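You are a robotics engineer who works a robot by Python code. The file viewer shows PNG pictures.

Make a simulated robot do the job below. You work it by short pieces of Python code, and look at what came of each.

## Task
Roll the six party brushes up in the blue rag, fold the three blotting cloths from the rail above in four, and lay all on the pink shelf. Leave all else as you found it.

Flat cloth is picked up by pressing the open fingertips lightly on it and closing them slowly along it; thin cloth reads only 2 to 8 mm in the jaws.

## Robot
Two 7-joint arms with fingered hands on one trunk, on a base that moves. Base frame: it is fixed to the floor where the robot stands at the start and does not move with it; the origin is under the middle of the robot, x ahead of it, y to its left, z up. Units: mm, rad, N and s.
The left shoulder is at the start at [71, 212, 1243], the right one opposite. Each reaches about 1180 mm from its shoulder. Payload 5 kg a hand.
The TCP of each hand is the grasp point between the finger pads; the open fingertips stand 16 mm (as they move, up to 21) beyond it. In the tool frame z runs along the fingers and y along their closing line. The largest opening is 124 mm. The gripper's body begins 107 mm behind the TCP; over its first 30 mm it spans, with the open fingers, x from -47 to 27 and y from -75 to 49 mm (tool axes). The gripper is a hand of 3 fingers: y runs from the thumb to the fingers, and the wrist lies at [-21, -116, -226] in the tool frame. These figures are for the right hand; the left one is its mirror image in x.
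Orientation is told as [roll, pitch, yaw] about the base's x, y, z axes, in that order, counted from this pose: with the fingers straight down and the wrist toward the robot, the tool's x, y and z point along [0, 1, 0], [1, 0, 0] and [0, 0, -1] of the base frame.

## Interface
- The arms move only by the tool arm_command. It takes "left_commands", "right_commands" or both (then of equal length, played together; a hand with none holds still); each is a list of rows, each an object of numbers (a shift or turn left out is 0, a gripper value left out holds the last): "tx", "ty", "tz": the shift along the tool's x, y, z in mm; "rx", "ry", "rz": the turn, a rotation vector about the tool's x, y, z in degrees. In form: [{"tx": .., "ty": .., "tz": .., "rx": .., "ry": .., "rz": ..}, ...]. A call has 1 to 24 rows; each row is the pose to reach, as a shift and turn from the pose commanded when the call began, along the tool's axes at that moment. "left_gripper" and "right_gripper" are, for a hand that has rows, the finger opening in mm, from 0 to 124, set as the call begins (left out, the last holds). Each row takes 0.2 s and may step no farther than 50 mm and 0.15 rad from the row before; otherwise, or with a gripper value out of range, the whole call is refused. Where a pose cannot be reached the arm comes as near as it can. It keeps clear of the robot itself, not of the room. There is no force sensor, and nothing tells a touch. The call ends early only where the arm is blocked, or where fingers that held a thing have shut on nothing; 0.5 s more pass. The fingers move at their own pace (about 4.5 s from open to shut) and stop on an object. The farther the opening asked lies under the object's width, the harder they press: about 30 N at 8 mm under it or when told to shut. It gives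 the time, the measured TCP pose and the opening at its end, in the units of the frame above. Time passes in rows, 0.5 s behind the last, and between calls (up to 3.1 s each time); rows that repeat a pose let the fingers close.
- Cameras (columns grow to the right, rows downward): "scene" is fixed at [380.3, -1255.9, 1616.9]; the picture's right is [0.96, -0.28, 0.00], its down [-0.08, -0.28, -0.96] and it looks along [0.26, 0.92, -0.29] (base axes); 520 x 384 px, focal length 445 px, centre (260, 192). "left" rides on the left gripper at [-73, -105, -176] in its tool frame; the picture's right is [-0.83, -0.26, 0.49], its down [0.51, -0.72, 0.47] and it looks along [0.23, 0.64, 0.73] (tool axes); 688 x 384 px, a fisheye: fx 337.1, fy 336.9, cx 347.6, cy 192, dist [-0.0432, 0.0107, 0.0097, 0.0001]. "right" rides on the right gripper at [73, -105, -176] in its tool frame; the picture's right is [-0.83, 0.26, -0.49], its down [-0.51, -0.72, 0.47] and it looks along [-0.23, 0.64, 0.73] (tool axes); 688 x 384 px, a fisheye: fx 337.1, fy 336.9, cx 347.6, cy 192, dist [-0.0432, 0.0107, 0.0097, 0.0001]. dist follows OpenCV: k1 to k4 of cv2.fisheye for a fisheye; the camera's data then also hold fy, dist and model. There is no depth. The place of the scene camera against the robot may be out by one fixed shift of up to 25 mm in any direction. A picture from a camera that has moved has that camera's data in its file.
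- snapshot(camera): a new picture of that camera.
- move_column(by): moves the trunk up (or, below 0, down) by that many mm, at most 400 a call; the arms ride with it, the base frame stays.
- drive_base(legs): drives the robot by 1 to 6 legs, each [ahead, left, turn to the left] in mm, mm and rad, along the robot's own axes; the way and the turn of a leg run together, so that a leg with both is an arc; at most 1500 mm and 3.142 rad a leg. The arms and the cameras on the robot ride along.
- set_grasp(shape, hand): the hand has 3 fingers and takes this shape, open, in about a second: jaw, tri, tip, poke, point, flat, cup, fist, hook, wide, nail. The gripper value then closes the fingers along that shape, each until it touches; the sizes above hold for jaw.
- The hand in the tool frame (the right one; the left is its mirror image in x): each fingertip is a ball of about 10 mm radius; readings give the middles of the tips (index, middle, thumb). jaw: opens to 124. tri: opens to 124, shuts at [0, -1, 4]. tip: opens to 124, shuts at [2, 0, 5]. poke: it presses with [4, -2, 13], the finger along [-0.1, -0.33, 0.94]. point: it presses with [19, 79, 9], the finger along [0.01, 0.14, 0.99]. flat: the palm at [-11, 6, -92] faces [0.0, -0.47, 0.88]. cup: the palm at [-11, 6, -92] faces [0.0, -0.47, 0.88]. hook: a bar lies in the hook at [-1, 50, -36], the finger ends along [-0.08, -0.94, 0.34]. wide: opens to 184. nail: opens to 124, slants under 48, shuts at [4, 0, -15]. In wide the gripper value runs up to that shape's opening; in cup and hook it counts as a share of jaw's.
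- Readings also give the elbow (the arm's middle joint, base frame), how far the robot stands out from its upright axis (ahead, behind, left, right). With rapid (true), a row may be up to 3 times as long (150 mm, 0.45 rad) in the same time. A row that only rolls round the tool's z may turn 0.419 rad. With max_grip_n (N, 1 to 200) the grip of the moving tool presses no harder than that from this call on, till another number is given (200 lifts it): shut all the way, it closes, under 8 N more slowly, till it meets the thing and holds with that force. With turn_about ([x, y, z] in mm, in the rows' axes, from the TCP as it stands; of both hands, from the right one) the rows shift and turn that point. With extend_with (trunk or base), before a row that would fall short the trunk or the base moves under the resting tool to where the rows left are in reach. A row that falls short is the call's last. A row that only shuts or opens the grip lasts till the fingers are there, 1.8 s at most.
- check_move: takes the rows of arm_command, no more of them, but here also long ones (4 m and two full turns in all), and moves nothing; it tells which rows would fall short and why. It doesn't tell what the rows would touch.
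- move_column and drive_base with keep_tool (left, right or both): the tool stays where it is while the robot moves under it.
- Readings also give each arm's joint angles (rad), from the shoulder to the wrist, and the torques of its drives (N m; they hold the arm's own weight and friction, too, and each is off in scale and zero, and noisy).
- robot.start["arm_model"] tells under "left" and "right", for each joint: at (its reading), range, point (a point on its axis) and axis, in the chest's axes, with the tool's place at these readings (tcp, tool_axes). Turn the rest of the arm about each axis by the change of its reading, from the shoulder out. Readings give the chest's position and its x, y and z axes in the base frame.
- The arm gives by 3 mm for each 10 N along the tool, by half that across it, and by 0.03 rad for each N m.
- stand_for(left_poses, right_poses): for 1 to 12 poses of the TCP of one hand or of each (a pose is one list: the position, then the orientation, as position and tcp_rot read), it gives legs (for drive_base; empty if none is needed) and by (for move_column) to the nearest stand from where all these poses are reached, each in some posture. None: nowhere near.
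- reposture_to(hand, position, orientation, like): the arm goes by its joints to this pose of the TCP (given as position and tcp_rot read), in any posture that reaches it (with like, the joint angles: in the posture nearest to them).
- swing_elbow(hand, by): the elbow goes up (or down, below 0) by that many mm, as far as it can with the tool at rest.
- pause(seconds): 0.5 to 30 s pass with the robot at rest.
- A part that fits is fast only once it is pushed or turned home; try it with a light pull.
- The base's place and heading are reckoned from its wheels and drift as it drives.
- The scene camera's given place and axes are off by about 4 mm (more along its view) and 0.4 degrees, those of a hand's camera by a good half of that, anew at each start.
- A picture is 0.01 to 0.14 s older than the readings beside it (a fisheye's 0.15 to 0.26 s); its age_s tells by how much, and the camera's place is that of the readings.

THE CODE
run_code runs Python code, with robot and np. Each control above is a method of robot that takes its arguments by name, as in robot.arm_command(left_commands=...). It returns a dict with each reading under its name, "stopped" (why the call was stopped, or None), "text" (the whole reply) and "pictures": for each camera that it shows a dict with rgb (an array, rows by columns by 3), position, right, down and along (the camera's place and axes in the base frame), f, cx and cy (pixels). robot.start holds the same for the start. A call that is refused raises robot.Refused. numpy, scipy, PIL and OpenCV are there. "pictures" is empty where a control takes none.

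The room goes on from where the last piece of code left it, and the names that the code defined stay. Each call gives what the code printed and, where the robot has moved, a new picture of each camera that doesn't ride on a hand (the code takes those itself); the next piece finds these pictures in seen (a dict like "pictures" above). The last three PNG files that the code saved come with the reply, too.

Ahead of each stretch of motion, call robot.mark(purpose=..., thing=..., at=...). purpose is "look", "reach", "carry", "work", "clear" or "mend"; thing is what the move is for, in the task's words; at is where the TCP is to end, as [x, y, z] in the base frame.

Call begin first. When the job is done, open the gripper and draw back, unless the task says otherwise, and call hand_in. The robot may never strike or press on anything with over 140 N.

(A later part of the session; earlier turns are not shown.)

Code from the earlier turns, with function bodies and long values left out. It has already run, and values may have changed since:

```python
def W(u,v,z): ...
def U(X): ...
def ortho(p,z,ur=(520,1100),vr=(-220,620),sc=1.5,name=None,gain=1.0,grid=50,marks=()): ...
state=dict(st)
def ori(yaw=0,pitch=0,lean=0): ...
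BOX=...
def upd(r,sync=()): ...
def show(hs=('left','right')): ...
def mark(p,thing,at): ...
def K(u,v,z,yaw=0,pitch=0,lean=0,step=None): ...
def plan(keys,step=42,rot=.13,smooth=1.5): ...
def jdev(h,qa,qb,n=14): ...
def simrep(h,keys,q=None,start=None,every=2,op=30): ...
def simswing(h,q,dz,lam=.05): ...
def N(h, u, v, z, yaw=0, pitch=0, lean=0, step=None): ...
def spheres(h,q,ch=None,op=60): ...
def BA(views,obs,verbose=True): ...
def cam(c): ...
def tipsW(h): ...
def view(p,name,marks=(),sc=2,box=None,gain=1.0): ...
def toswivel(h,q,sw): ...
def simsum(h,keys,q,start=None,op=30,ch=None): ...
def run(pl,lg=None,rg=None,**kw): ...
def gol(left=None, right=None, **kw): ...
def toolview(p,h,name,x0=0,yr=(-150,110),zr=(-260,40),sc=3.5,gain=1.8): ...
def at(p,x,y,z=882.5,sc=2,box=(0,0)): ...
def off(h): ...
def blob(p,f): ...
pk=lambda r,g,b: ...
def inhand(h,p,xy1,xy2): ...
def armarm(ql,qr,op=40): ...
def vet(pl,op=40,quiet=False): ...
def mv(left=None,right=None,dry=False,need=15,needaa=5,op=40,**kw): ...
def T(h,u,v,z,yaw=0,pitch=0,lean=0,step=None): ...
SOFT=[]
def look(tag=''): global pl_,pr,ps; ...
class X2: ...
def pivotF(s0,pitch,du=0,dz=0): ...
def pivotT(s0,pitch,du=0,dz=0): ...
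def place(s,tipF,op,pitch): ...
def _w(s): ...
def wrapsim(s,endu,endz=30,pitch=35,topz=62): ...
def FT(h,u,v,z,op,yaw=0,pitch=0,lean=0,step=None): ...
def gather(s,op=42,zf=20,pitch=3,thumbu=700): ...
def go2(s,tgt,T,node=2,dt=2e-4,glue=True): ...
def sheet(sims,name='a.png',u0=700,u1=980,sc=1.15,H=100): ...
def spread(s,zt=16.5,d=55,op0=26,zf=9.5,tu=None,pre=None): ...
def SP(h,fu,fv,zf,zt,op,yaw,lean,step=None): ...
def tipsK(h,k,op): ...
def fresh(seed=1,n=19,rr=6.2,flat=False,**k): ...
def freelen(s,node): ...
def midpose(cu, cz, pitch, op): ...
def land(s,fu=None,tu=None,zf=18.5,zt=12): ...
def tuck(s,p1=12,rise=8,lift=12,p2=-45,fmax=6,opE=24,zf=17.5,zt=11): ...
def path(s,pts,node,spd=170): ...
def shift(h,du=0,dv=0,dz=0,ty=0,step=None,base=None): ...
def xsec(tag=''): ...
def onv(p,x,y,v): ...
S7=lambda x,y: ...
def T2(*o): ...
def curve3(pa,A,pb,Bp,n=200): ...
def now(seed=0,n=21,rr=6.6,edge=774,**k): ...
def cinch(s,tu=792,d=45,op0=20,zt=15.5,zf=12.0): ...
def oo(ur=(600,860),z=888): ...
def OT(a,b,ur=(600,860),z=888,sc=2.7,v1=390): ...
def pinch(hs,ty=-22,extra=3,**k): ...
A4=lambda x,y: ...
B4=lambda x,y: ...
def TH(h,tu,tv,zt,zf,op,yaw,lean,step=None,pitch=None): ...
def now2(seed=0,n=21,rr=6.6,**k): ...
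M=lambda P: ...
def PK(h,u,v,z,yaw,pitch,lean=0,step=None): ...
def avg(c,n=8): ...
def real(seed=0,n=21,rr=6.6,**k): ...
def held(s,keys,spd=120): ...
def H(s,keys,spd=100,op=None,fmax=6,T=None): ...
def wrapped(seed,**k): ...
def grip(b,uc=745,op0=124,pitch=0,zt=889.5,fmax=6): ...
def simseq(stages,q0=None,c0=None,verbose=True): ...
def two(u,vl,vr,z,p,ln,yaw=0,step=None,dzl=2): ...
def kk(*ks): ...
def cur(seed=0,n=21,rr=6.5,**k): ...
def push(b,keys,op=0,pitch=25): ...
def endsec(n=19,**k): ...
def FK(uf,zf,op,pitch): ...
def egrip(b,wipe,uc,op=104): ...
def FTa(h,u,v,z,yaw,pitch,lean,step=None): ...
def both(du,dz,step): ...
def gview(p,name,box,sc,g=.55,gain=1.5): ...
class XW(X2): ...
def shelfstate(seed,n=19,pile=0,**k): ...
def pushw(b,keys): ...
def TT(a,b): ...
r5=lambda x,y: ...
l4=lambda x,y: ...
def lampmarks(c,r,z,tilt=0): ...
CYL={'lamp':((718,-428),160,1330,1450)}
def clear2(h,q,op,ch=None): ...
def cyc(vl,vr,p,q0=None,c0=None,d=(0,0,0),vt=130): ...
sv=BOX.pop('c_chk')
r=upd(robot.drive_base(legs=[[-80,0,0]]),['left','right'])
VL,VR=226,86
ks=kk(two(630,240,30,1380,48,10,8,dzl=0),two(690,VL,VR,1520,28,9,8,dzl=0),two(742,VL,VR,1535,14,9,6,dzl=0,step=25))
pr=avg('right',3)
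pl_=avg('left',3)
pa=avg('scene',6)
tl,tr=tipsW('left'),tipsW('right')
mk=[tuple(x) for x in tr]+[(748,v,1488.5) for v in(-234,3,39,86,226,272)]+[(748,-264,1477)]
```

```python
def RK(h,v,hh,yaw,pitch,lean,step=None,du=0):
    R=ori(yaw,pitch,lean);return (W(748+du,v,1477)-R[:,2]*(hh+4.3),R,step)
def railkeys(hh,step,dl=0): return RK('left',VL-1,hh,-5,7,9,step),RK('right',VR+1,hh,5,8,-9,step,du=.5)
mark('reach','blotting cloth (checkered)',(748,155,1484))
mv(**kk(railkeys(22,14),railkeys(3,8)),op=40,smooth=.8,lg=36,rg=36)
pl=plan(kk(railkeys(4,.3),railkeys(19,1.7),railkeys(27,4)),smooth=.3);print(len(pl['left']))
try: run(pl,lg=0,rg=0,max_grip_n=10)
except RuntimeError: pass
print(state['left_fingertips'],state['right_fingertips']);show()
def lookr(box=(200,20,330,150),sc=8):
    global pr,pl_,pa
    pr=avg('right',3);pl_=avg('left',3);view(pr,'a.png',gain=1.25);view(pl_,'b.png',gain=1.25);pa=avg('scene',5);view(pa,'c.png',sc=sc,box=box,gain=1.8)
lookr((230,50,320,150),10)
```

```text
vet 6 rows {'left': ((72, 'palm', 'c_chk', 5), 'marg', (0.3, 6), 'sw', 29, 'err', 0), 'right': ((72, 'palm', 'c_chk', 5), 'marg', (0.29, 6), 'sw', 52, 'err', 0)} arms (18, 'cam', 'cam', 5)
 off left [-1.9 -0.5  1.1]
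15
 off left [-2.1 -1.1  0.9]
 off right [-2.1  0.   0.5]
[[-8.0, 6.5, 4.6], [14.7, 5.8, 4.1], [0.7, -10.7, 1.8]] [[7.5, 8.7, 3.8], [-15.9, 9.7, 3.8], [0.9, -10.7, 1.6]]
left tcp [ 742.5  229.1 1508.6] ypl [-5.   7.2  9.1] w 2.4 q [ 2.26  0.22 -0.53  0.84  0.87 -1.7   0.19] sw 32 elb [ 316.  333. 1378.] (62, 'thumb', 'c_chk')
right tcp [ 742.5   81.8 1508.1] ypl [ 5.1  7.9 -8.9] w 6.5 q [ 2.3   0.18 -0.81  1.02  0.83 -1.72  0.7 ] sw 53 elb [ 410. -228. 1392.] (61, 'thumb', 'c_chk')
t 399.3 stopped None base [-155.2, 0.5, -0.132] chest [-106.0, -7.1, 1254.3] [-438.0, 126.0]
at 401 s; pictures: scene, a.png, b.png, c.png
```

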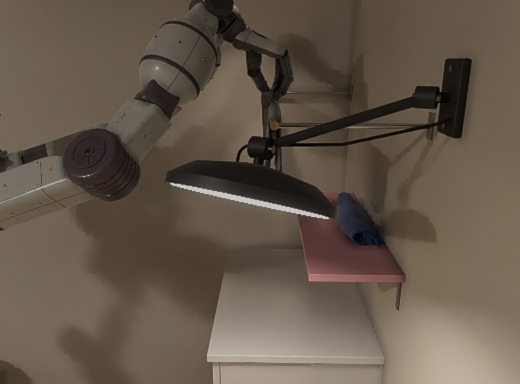

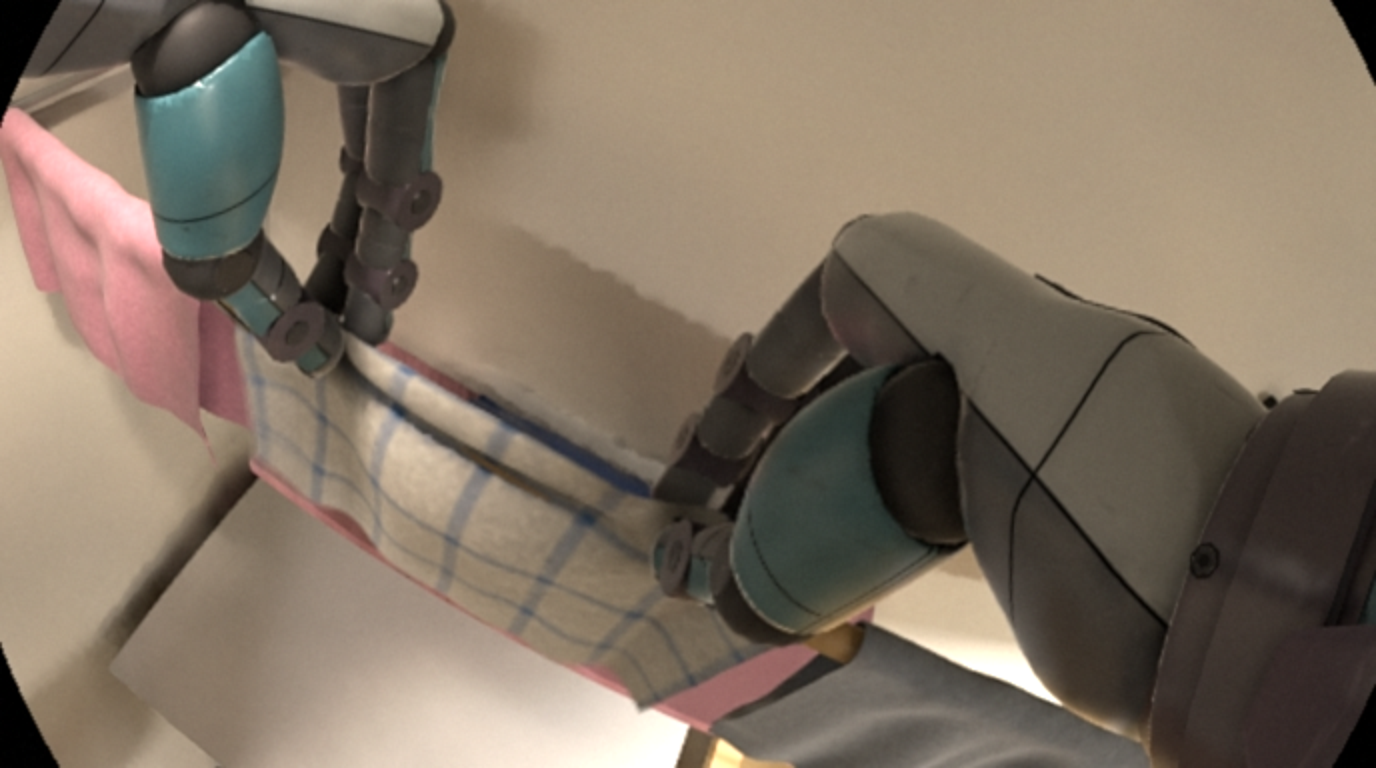

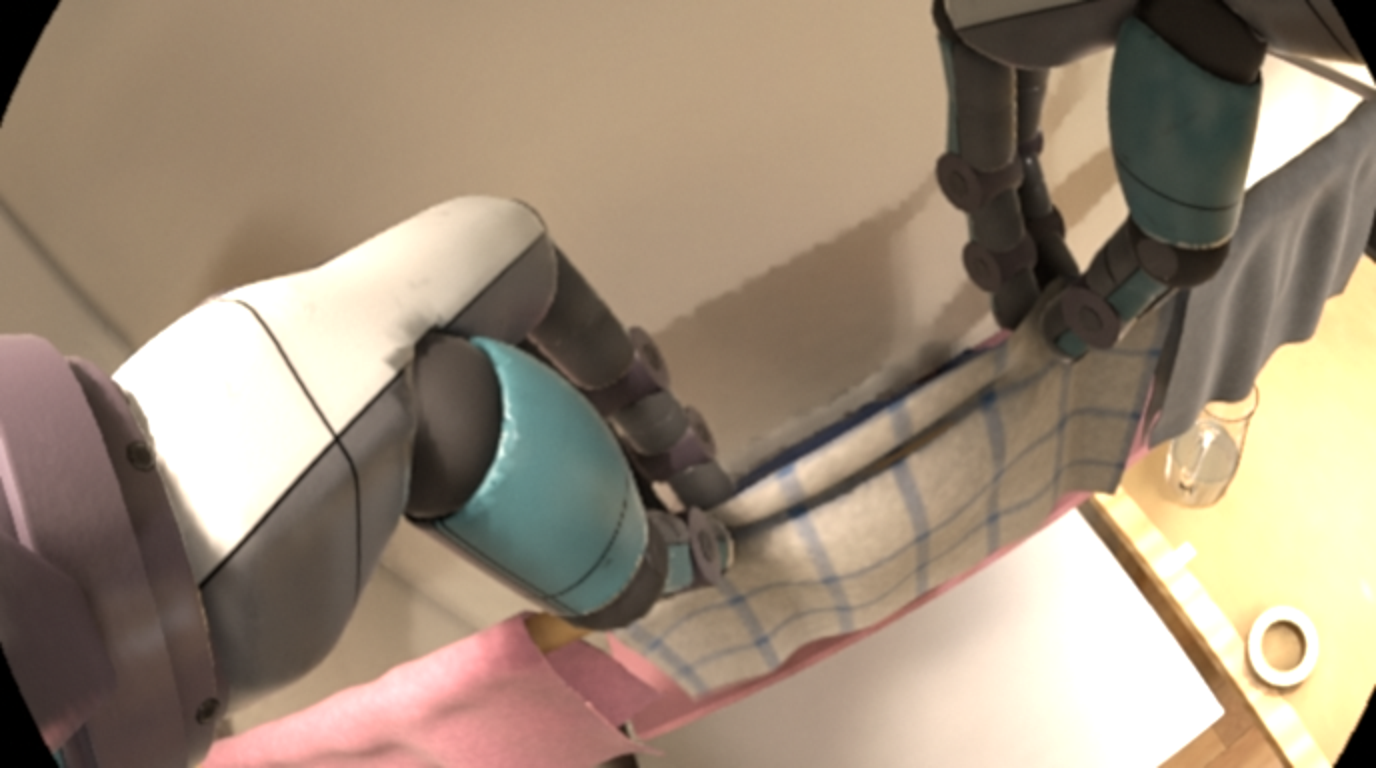

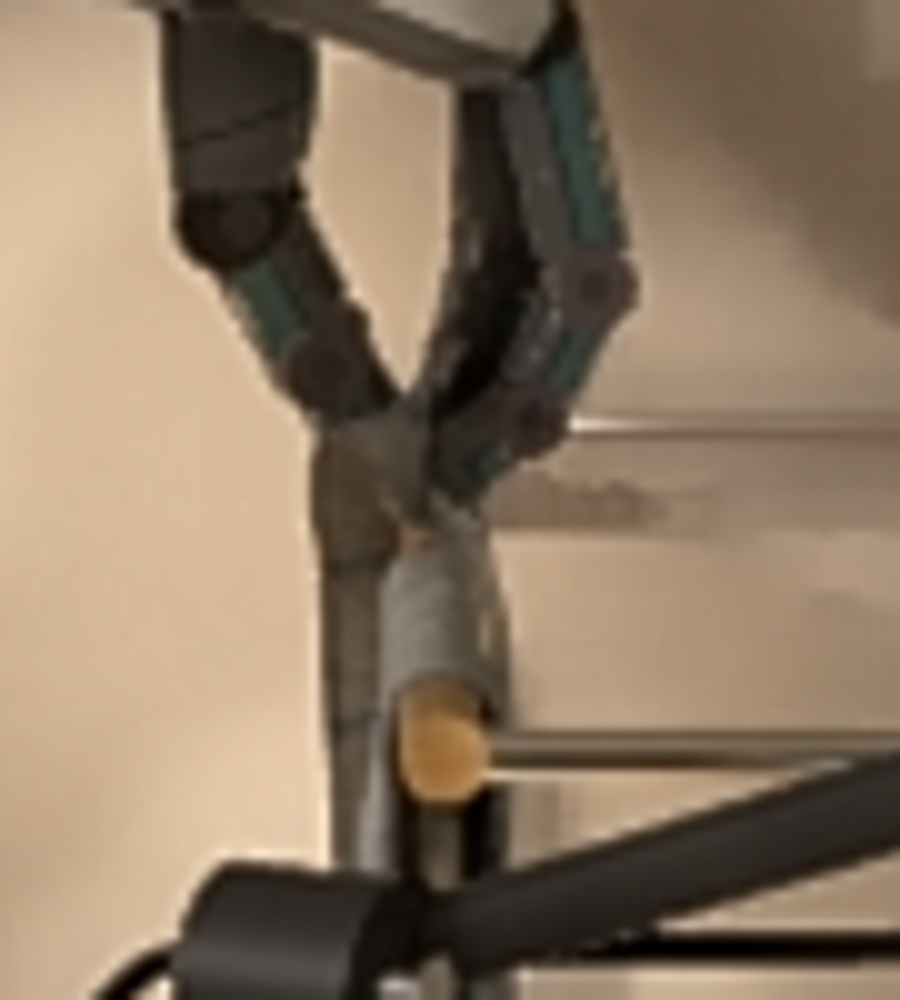

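```python
BOX.pop('c_chk',None);SOFT[:]=['rail','c_grey','c_pink']
def t2(u,vc,z,p,sp=144,ln=9,yaw=6,step=None,dzl=0): return two(u,vc+sp/2,vc-sp/2,z,p,ln,yaw,step,dzl)
ks=kk(t2(738,155,1570,14,step=22),t2(715,155,1625,24,step=26),t2(668,153,1605,30,step=26),t2(655,150,1480,35,step=38),t2(660,145,1280,38),t2(700,140,1110,28,dzl=1),t2(742,140,1045,22,step=25,dzl=2))
mark('carry','blotting cloth (checkered)',(742,140,1045))
mv(**ks,op=10,smooth=2)
show();print(state['left_fingertips'],state['right_fingertips']);lookr((190,190,370,350),7)
```

```text
vet 25 rows {'left': ((38, 'elbow', 'leftwall', 15), 'marg', (0.32, 6), 'sw', 37, 'err', 0), 'right': ((55, 'knuckle', 'shelf', 24), 'marg', (0.29, 6), 'sw', 63, 'err', 0)} arms (26, 'cam', 'cam', 0)
 off left [-1.6 -0.6  1.3]
left tcp [ 740.4  211.4 1048.3] ypl [-6.1 22.2  9.2] w 2.1 q [ 1.33  0.44 -0.5   1.63  0.67 -1.13  0.32] sw 37 elb [201. 419. 979.] (59, 'knuckle', 'shelf')
right tcp [ 740.6   67.5 1045.8] ypl [ 5.9 22.  -9. ] w 4.8 q [ 1.59  0.53 -1.04  1.74  0.38 -1.26  1.12] sw 63 elb [ 378. -390. 1073.] (58, 'knuckle', 'shelf')
t 407.0 stopped None base [-155.2, 0.5, -0.132] chest [-105.6, -7.1, 1252.2] [-438.0, 126.0]
[[-8.0, 6.7, 4.8], [14.7, 5.8, 4.1], [0.1, -10.5, 2.4]] [[8.9, 8.8, 3.8], [-15.8, 9.5, 3.6], [0.9, -10.7, 1.6]]
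at 408 s; pictures: scene, a.png, b.png, c.png
```

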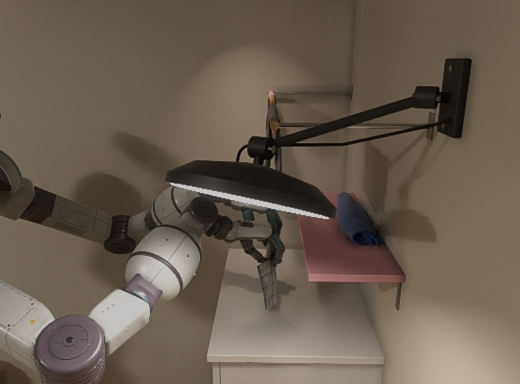

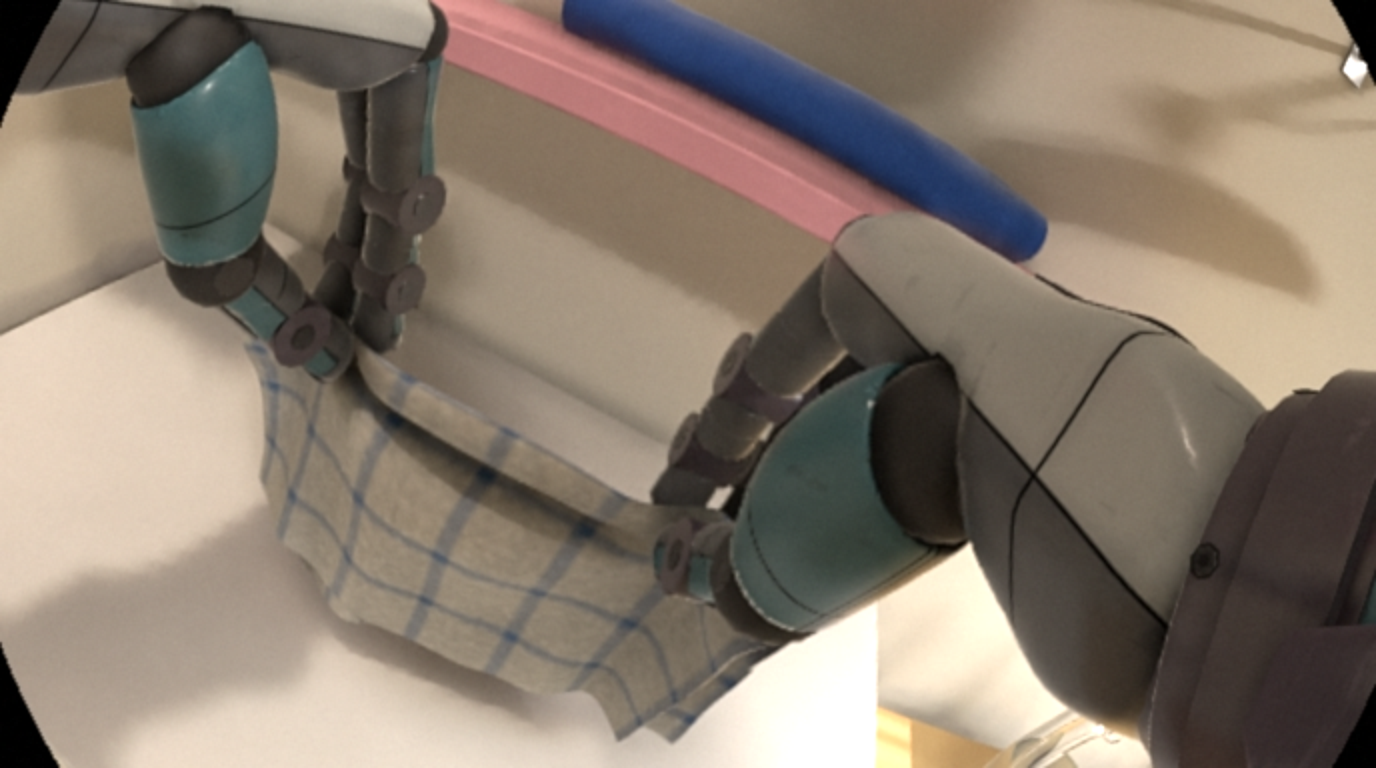

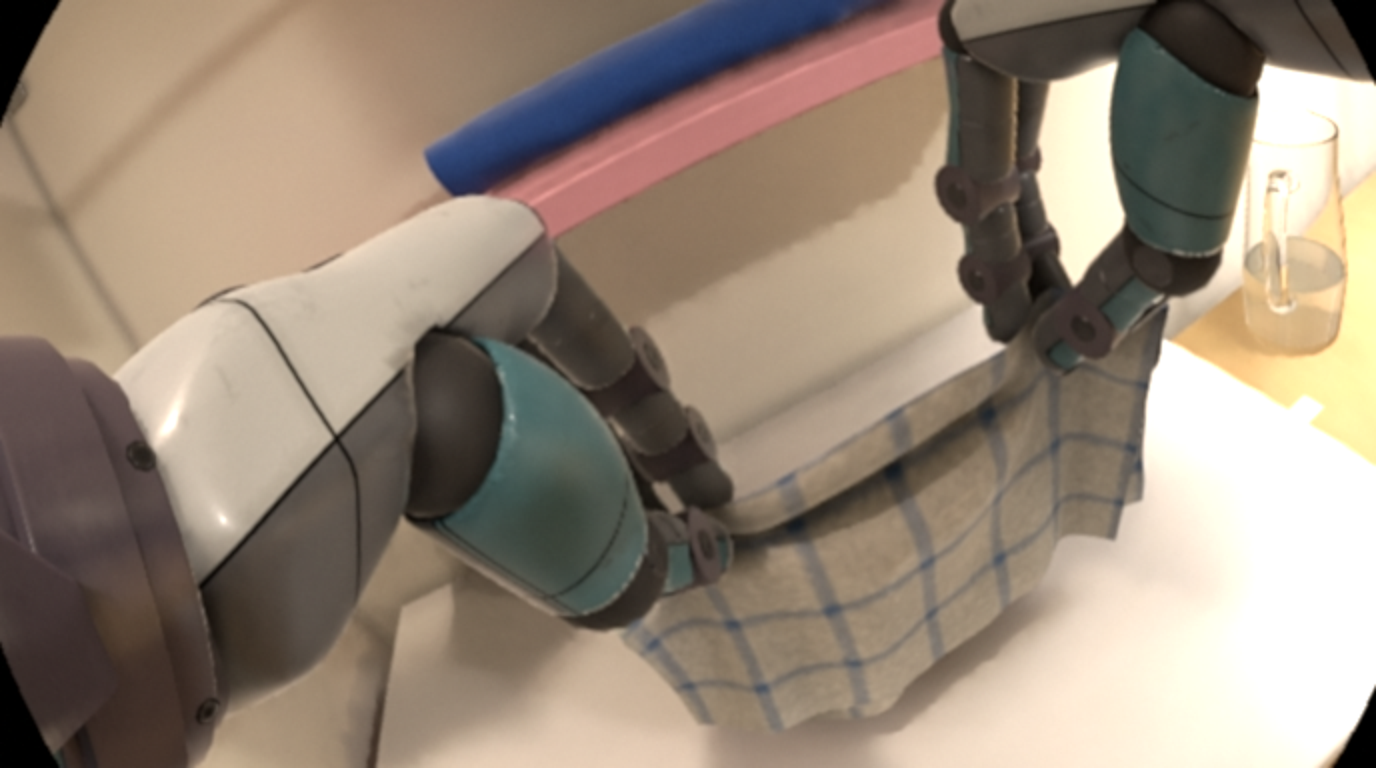

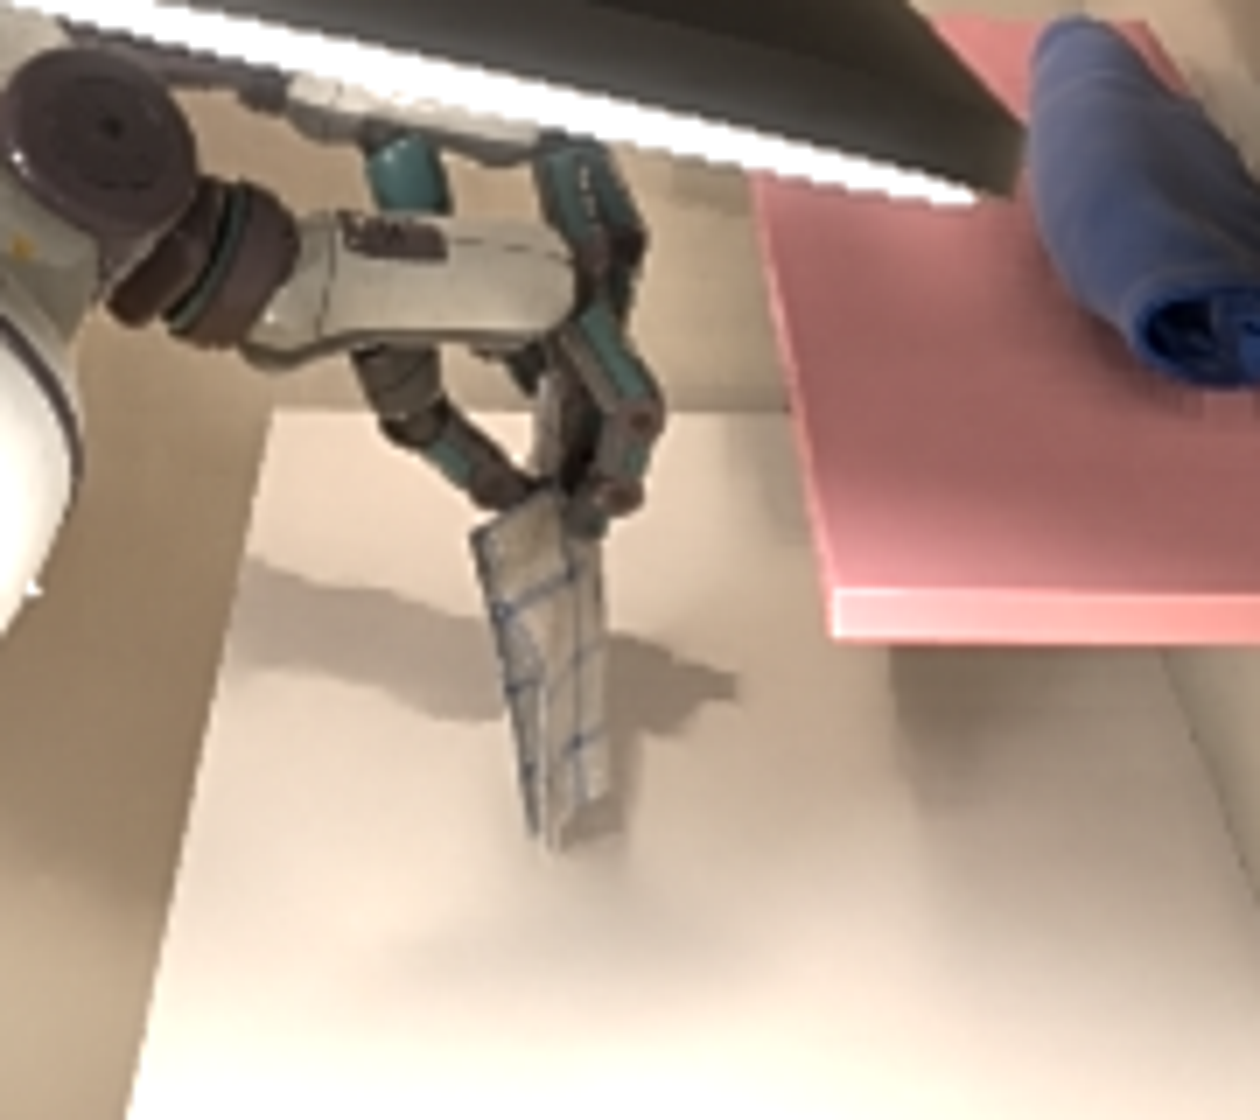

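```python
def pair(c,z,psi,f,sp,p,ln,toe,step=None,dzl=2,s=0):
    """hands side by side about centre c=(u,v), heading psi, f ahead of it, s to the left, sp apart; pitch about the pair's own axis"""
    a=np.radians(psi);F=np.array([np.cos(a),np.sin(a)]);Lf=np.array([-np.sin(a),np.cos(a)]);m=np.array(c,float)+F*f+Lf*s
    l=m+Lf*sp/2;r=m-Lf*sp/2
    return K(l[0],l[1],z+dzl,psi-toe,p,ln,step),K(r[0],r[1],z,psi+toe,p,-ln,step)
for psi,psi2,c in ((45,-45,(725,130)),(55,-35,(725,130)),(-45,45,(725,130)),(-35,55,(725,130)),(45,-45,(725,60)),(-45,45,(725,60))):
    print('---',psi,psi2,c)
    simseq([(kk(pair(c,1025,psi,-85,144,15,9,6),pair(c,955,psi,-20,144,12,9,6),pair(c,899,psi,55,144,10,9,6)),10,(0,0,0)),
      (kk(pair(c,935,psi,55,144,14,9,6),pair(c,960,psi*.6,0,130,12,12,8),pair(c,950,psi2,0,88,5,15,10),pair(c,897,psi2,0,88,2,15,10)),50,(0,0,0)),
      (kk(pair(c,1020,psi2,-20,88,15,15,10),pair((690,c[1]),1150,psi2/2,0,88,35,15,10),pair((740,c[1]),1270,0,0,88,45,15,10),pair((850,c[1]),1260,0,0,88,45,15,10),pair((940,c[1]),1175,0,0,88,40,15,10)),15,(0,0,0))])
```

```text
--- 45 -45 (725, 130)
   left 16 (63, 'knuckle', 'shelf', 0) marg (0.12, 6) sw 33 err 0 [ 1.2   0.28 -0.59  1.61 -0.02 -1.53  1.05]
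   right 16 (19, 'wrist', 'shelf', 15) marg (0.73, 2) sw 64 err 0 [ 1.66  0.33 -1.1   0.97  1.43 -0.86 -0.27]
   arms (21, 'cam', 'cam')
   left 21 (35, 'wrist', 'shelf', 18) marg (0.47, 6) sw 36 err 0 [ 1.61  0.19 -0.61  0.71  1.31 -1.45 -0.8 ]
   right 21 (15, 'wrist', 'shelf', 0) marg (0.23, 6) sw 58 err 0 [ 1.49  0.32 -1.1   1.57  0.3  -1.72  1.77]
   arms (13, 'cam', 'cam')
   left 23 (11, 'flange', 'c_pink', 18) marg (0.52, 6) sw 23 err 0 [ 1.66  0.14 -0.38  0.92  0.93 -0.74 -0.23]
   right 23 (-18, 'body', 'c_grey', 17) marg (0.11, 6) sw 72 err 0 [ 1.88  0.43 -1.23  1.17  0.45 -0.62  1.08]
   arms (23, 'cam', 'cam')
--- 55 -35 (725, 130)
   left 17 (62, 'knuckle', 'shelf', 0) marg (0.01, 6) sw 32 err 0 [ 1.19  0.23 -0.59  1.62 -0.14 -1.66  1.17]
   right 17 (3, 'wrist', 'shelf', 14) marg (0.65, 2) sw 61 err 0 [ 1.69  0.25 -1.06  0.79  1.6  -0.96 -0.59]
   arms (16, 'cam', 'cam')
   left 21 (46, 'palm', 'shelf', 17) marg (0.33, 6) sw 36 err 0 [ 1.52  0.25 -0.58  0.92  1.23 -1.38 -0.57]
   right 21 (-4, 'wrist', 'shelf', 1) marg (0.38, 6) sw 62 err 0 [ 1.52  0.39 -1.14  1.6   0.39 -1.58  1.67]
   arms (15, 'cam', 'cam')
   left 23 (11, 'flange', 'c_pink', 18) marg (0.54, 2) sw 23 err 0 [ 1.66  0.14 -0.38  0.92  0.93 -0.74 -0.23]
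   right 23 (-17, 'body', 'c_grey', 17) marg (0.26, 6) sw 73 err 0 [ 1.89  0.43 -1.23  1.17  0.45 -0.61  1.09]
   arms (23, 'cam', 'cam')
--- -45 45 (725, 130)
   left 16 (26, 'wrist', 'shelf', 15) marg (0.54, 2) sw 36 err 0 [ 1.64  0.14 -0.62  0.6   1.35 -1.24 -0.9 ]
   right 16 (63, 'knuckle', 'shelf', 0) marg (0.0, 6) sw 60 err 38 [ 1.5   0.34 -1.12  1.55  0.19 -1.82  1.71]
   arms (21, 'cam', 'cam')
   left 21 (29, 'wrist', 'shelf', 0) marg (0.42, 6) sw 36 err 0 [ 1.22  0.3  -0.64  1.65  0.2  -1.54  1.13]
   right 21 (20, 'wrist', 'shelf', 18) marg (0.16, 6) sw 62 err 0 [ 1.63  0.37 -1.06  1.05  1.48 -1.06 -0.24]
   arms (12, 'cam', 'cam')
   left 23 (10, 'wrist', 'c_pink', 19) marg (0.37, 6) sw 44 err 0 [ 1.74  0.27 -0.72  0.92  1.14 -0.6  -0.1 ]
   right 23 (-18, 'body', 'c_grey', 17) marg (0.67, 4) sw 51 err 0 [ 1.7   0.33 -0.85  1.17  0.4  -0.7   0.77]
   arms (23, 'cam', 'cam')
--- -35 55 (725, 130)
   left 14 (44, 'elbow', 'leftwall', 5) marg (0.62, 2) sw 37 err 0 [ 1.55  0.22 -0.62  0.83  1.25 -1.16 -0.64]
   right 14 (65, 'knuckle', 'shelf', 0) marg (0.0, 6) sw 58 err 6 [ 1.47  0.37 -1.06  1.57  0.19 -1.67  1.55]
   arms (26, 'cam', 'cam')
   left 21 (38, 'palm', 'shelf', 2) marg (0.31, 6) sw 33 err 0 [ 1.2   0.24 -0.63  1.65  0.06 -1.65  1.26]
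   right 21 (-9, 'wrist', 'shelf', 18) marg (0.31, 6) sw 58 err 0 [ 1.65  0.29 -1.    0.88  1.55 -1.18 -0.51]
   arms (10, 'cam', 'cam')
   left 24 (10, 'wrist', 'c_pink', 20) marg (0.25, 6) sw 44 err 0 [ 1.74  0.27 -0.73  0.92  1.15 -0.59 -0.09]
   right 24 (-18, 'body', 'c_grey', 18) marg (0.68, 4) sw 48 err 0 [ 1.68  0.31 -0.79  1.17  0.39 -0.72  0.72]
   arms (23, 'cam', 'cam')
--- 45 -45 (725, 60)
   left 16 (63, 'knuckle', 'shelf', 0) marg (0.08, 6) sw 32 err 0 [ 1.21  0.19 -0.65  1.59 -0.08 -1.58  1.1 ]
   right 16 (20, 'wrist', 'shelf', 15) marg (0.77, 4) sw 65 err 0 [ 1.63  0.45 -1.08  1.04  1.49 -0.88 -0.32]
   arms (21, 'cam', 'cam')
   left 21 (33, 'wrist', 'shelf', 18) marg (0.41, 6) sw 36 err 0 [ 1.59  0.13 -0.64  0.77  1.28 -1.41 -0.71]
   right 21 (17, 'wrist', 'shelf', 0) marg (0.25, 6) sw 61 err 0 [ 1.47  0.45 -1.08  1.67  0.34 -1.7   1.76]
   arms (13, 'cam', 'cam')
   left 23 (24, 'palm', 'shelf', 3) marg (0.48, 2) sw 24 err 0 [ 1.65  0.08 -0.42  0.96  0.81 -0.72 -0.1 ]
   right 23 (-35, 'palm', 'c_grey', 16) marg (0.13, 6) sw 72 err 0 [ 1.86  0.55 -1.2   1.24  0.53 -0.59  1.01]
   arms (23, 'cam', 'cam')
--- -45 45 (725, 60)
   left 16 (29, 'wrist', 'shelf', 15) marg (0.49, 2) sw 36 err 0 [ 1.62  0.09 -0.65  0.67  1.31 -1.19 -0.8 ]
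   right 16 (63, 'knuckle', 'shelf', 0) marg (0.0, 6) sw 63 err 38 [ 1.48  0.48 -1.11  1.65  0.23 -1.79  1.71]
   arms (21, 'cam', 'cam')
   left 21 (29, 'wrist', 'shelf', 0) marg (0.38, 6) sw 34 err 0 [ 1.23  0.21 -0.69  1.63  0.12 -1.58  1.18]
   right 21 (21, 'wrist', 'shelf', 18) marg (0.19, 6) sw 65 err 0 [ 1.62  0.49 -1.07  1.12  1.55 -1.07 -0.29]
   arms (12, 'cam', 'cam')
   left 23 (31, 'wrist', 'c_pink', 19) marg (0.32, 6) sw 46 err 0 [ 1.74  0.22 -0.78  0.96  1.   -0.57  0.09]
   right 23 (-35, 'palm', 'c_grey', 16) marg (0.62, 4) sw 54 err 0 [ 1.69  0.45 -0.86  1.24  0.5  -0.68  0.73]
   arms (23, 'cam', 'cam')
at 408 s; pictures: none, as the robot has not moved
```

```python
C=(722,130)
ks=kk(pair(C,1040,25,-50,144,22,9,6),pair(C,1022,45,-90,144,22,9,7,step=22),pair(C,996,45,-72,144,19,9,7,step=16),pair(C,952,45,-22,144,14,9,7,step=22),pair(C,913,45,32,144,11,9,7,step=20),pair(C,900,45,55,144,11,9,7,step=11))
mark('work','blotting cloth (checkered): lay it flat in half',(761,169,900))
mv(**ks,op=10,smooth=1.2,rot=.11)
look();show()
```

```text
vet 20 rows {'left': ((65, 'knuckle', 'shelf', 0), 'marg', (0.18, 6), 'sw', 32, 'err', 0), 'right': ((22, 'wrist', 'shelf', 18), 'marg', (0.73, 4), 'sw', 66, 'err', 0)} arms (31, 'cam', 'cam', 1)
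 off left [-1.6 -0.7  1.5]
 off right [-1.7 -0.2  1.7]
left tcp [708.4 219.1 903.5] ypl [38.1 11.1  9. ] w 2.1 q [ 1.17  0.26 -0.56  1.63 -0.05 -1.52  1.02] sw 32 elb [186. 333. 908.] (64, 'thumb', 'table')
right tcp [810.1 117.8 901.7] ypl [51.8 11.3 -9.1] w 2.8 q [ 1.67  0.36 -1.15  0.99  1.49 -0.82 -0.29] sw 67 elb [ 404. -306. 1092.] (23, 'wrist', 'shelf')
t 412.6 stopped None base [-155.2, 0.5, -0.132] chest [-106.0, -7.1, 1253.6] [-438.0, 126.0]
at 413 s; pictures: scene, a.png, b.png, c.png
```

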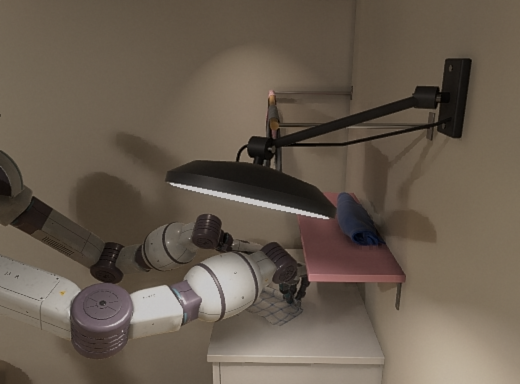

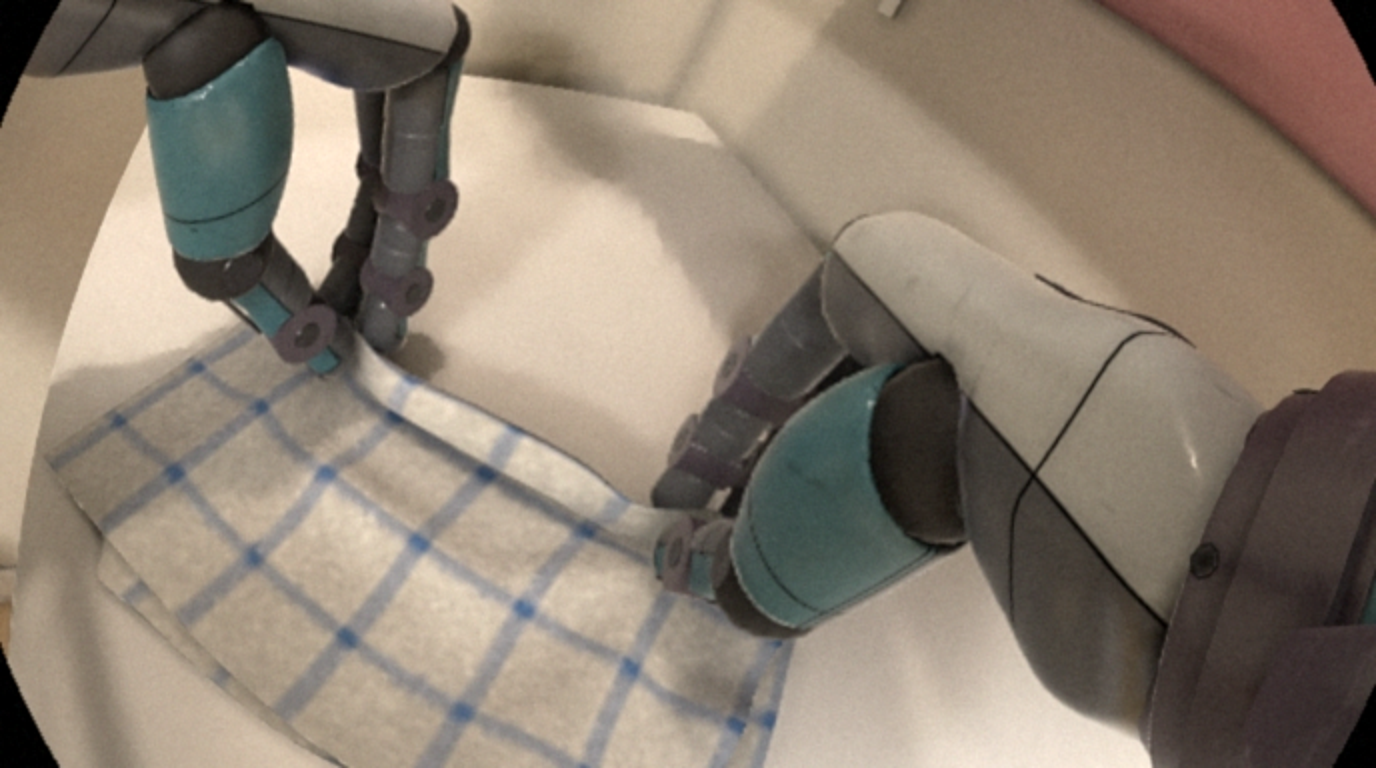

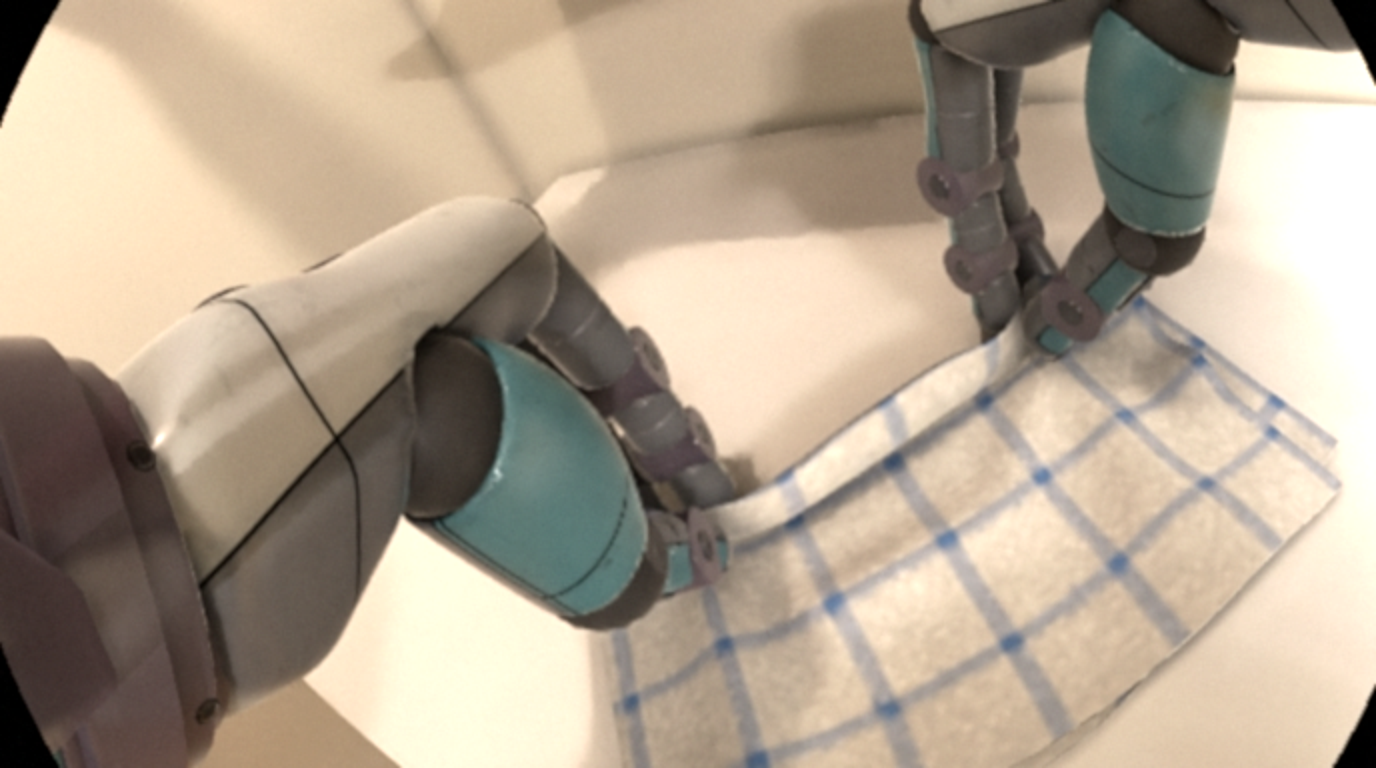

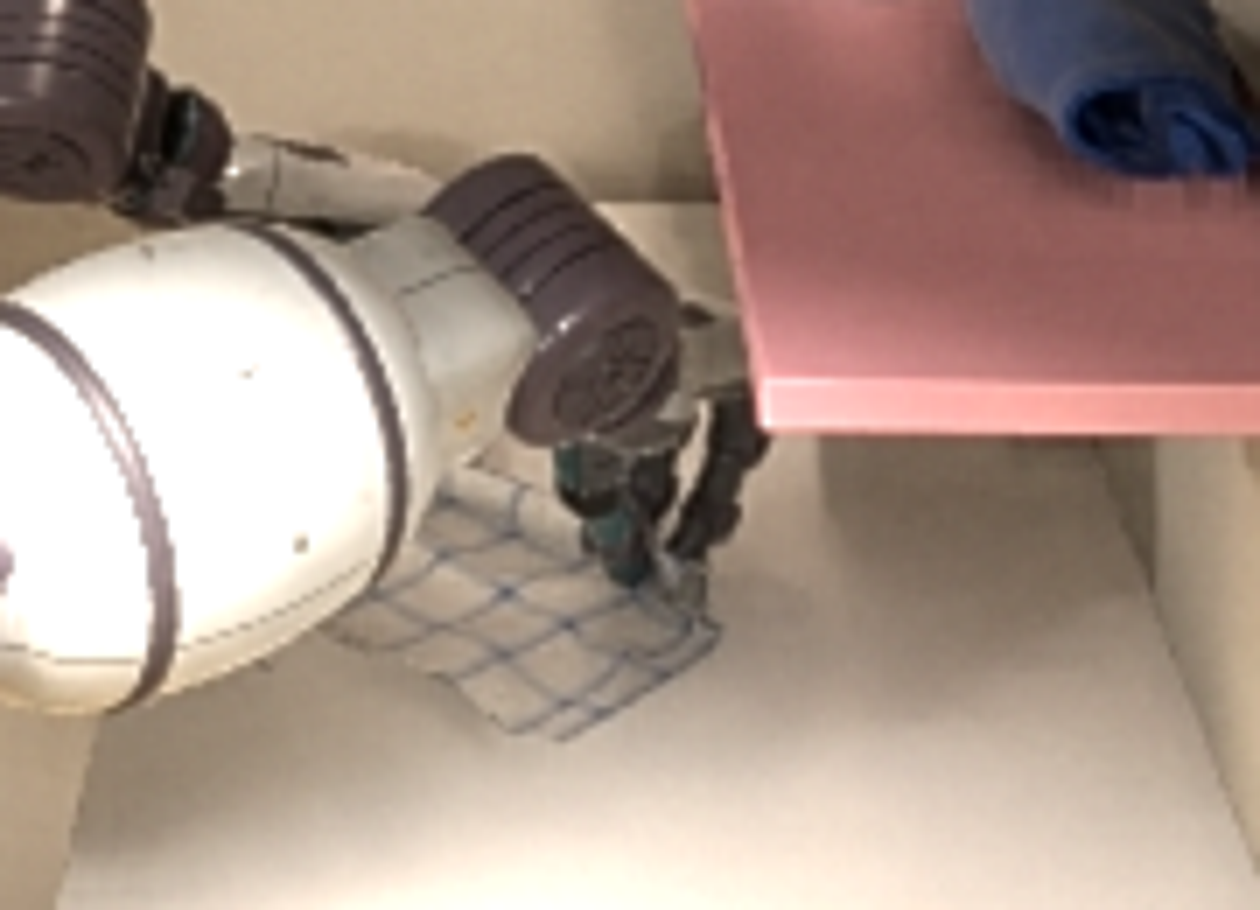

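```python
ks=kk(pair(C,906,45,59,144,11,9,7,step=2.4),pair(C,932,45,60,144,15,9,7,step=12),pair(C,960,25,10,130,13,12,9,step=22),pair(C,955,-10,0,105,9,15,11),pair(C,945,-45,0,90,5,15,11))
mark('reach','blotting cloth (checkered): its middle line',(722,130,945))
mv(**ks,op=50,smooth=1,rot=.14,lg=56,rg=56,need=12)
look();show()
ortho(pr,881,ur=(570,880),vr=(-30,290),sc=3,name='a.png',gain=1.3,grid=25);ortho(pl_,882,ur=(570,880),vr=(-30,290),sc=3,name='b.png',gain=1.2,grid=25)
```

```text
vet 19 rows {'left': ((35, 'wrist', 'shelf', 18), 'marg', (0.49, 6), 'sw', 34, 'err', 0), 'right': ((14, 'wrist', 'shelf', 4), 'marg', (0.24, 6), 'sw', 62, 'err', 0)} arms (31, 'cam', 'cam', 18)
 off right [-1.8 -0.7  1.1]
left tcp [752.4 160.4 947.6] ypl [-56.4   5.   15.1] w 54.1 q [ 1.62  0.21 -0.58  0.79  1.34 -1.5  -0.78] sw 35 elb [ 307.  326. 1077.] (35, 'wrist', 'shelf')
right tcp [688.4  97.5 946.1] ypl [-34.    4.9 -15.2] w 53.9 q [ 1.59  0.35 -1.17  1.63  0.36 -1.77  1.8 ] sw 63 elb [ 391. -303. 1054.] (108, 'thumb', 'table')
t 416.9 stopped None base [-155.2, 0.6, -0.132] chest [-105.4, -7.2, 1252.3] [-438.0, 126.0]
at 417 s; pictures: scene, c.png, a.png, b.png
```

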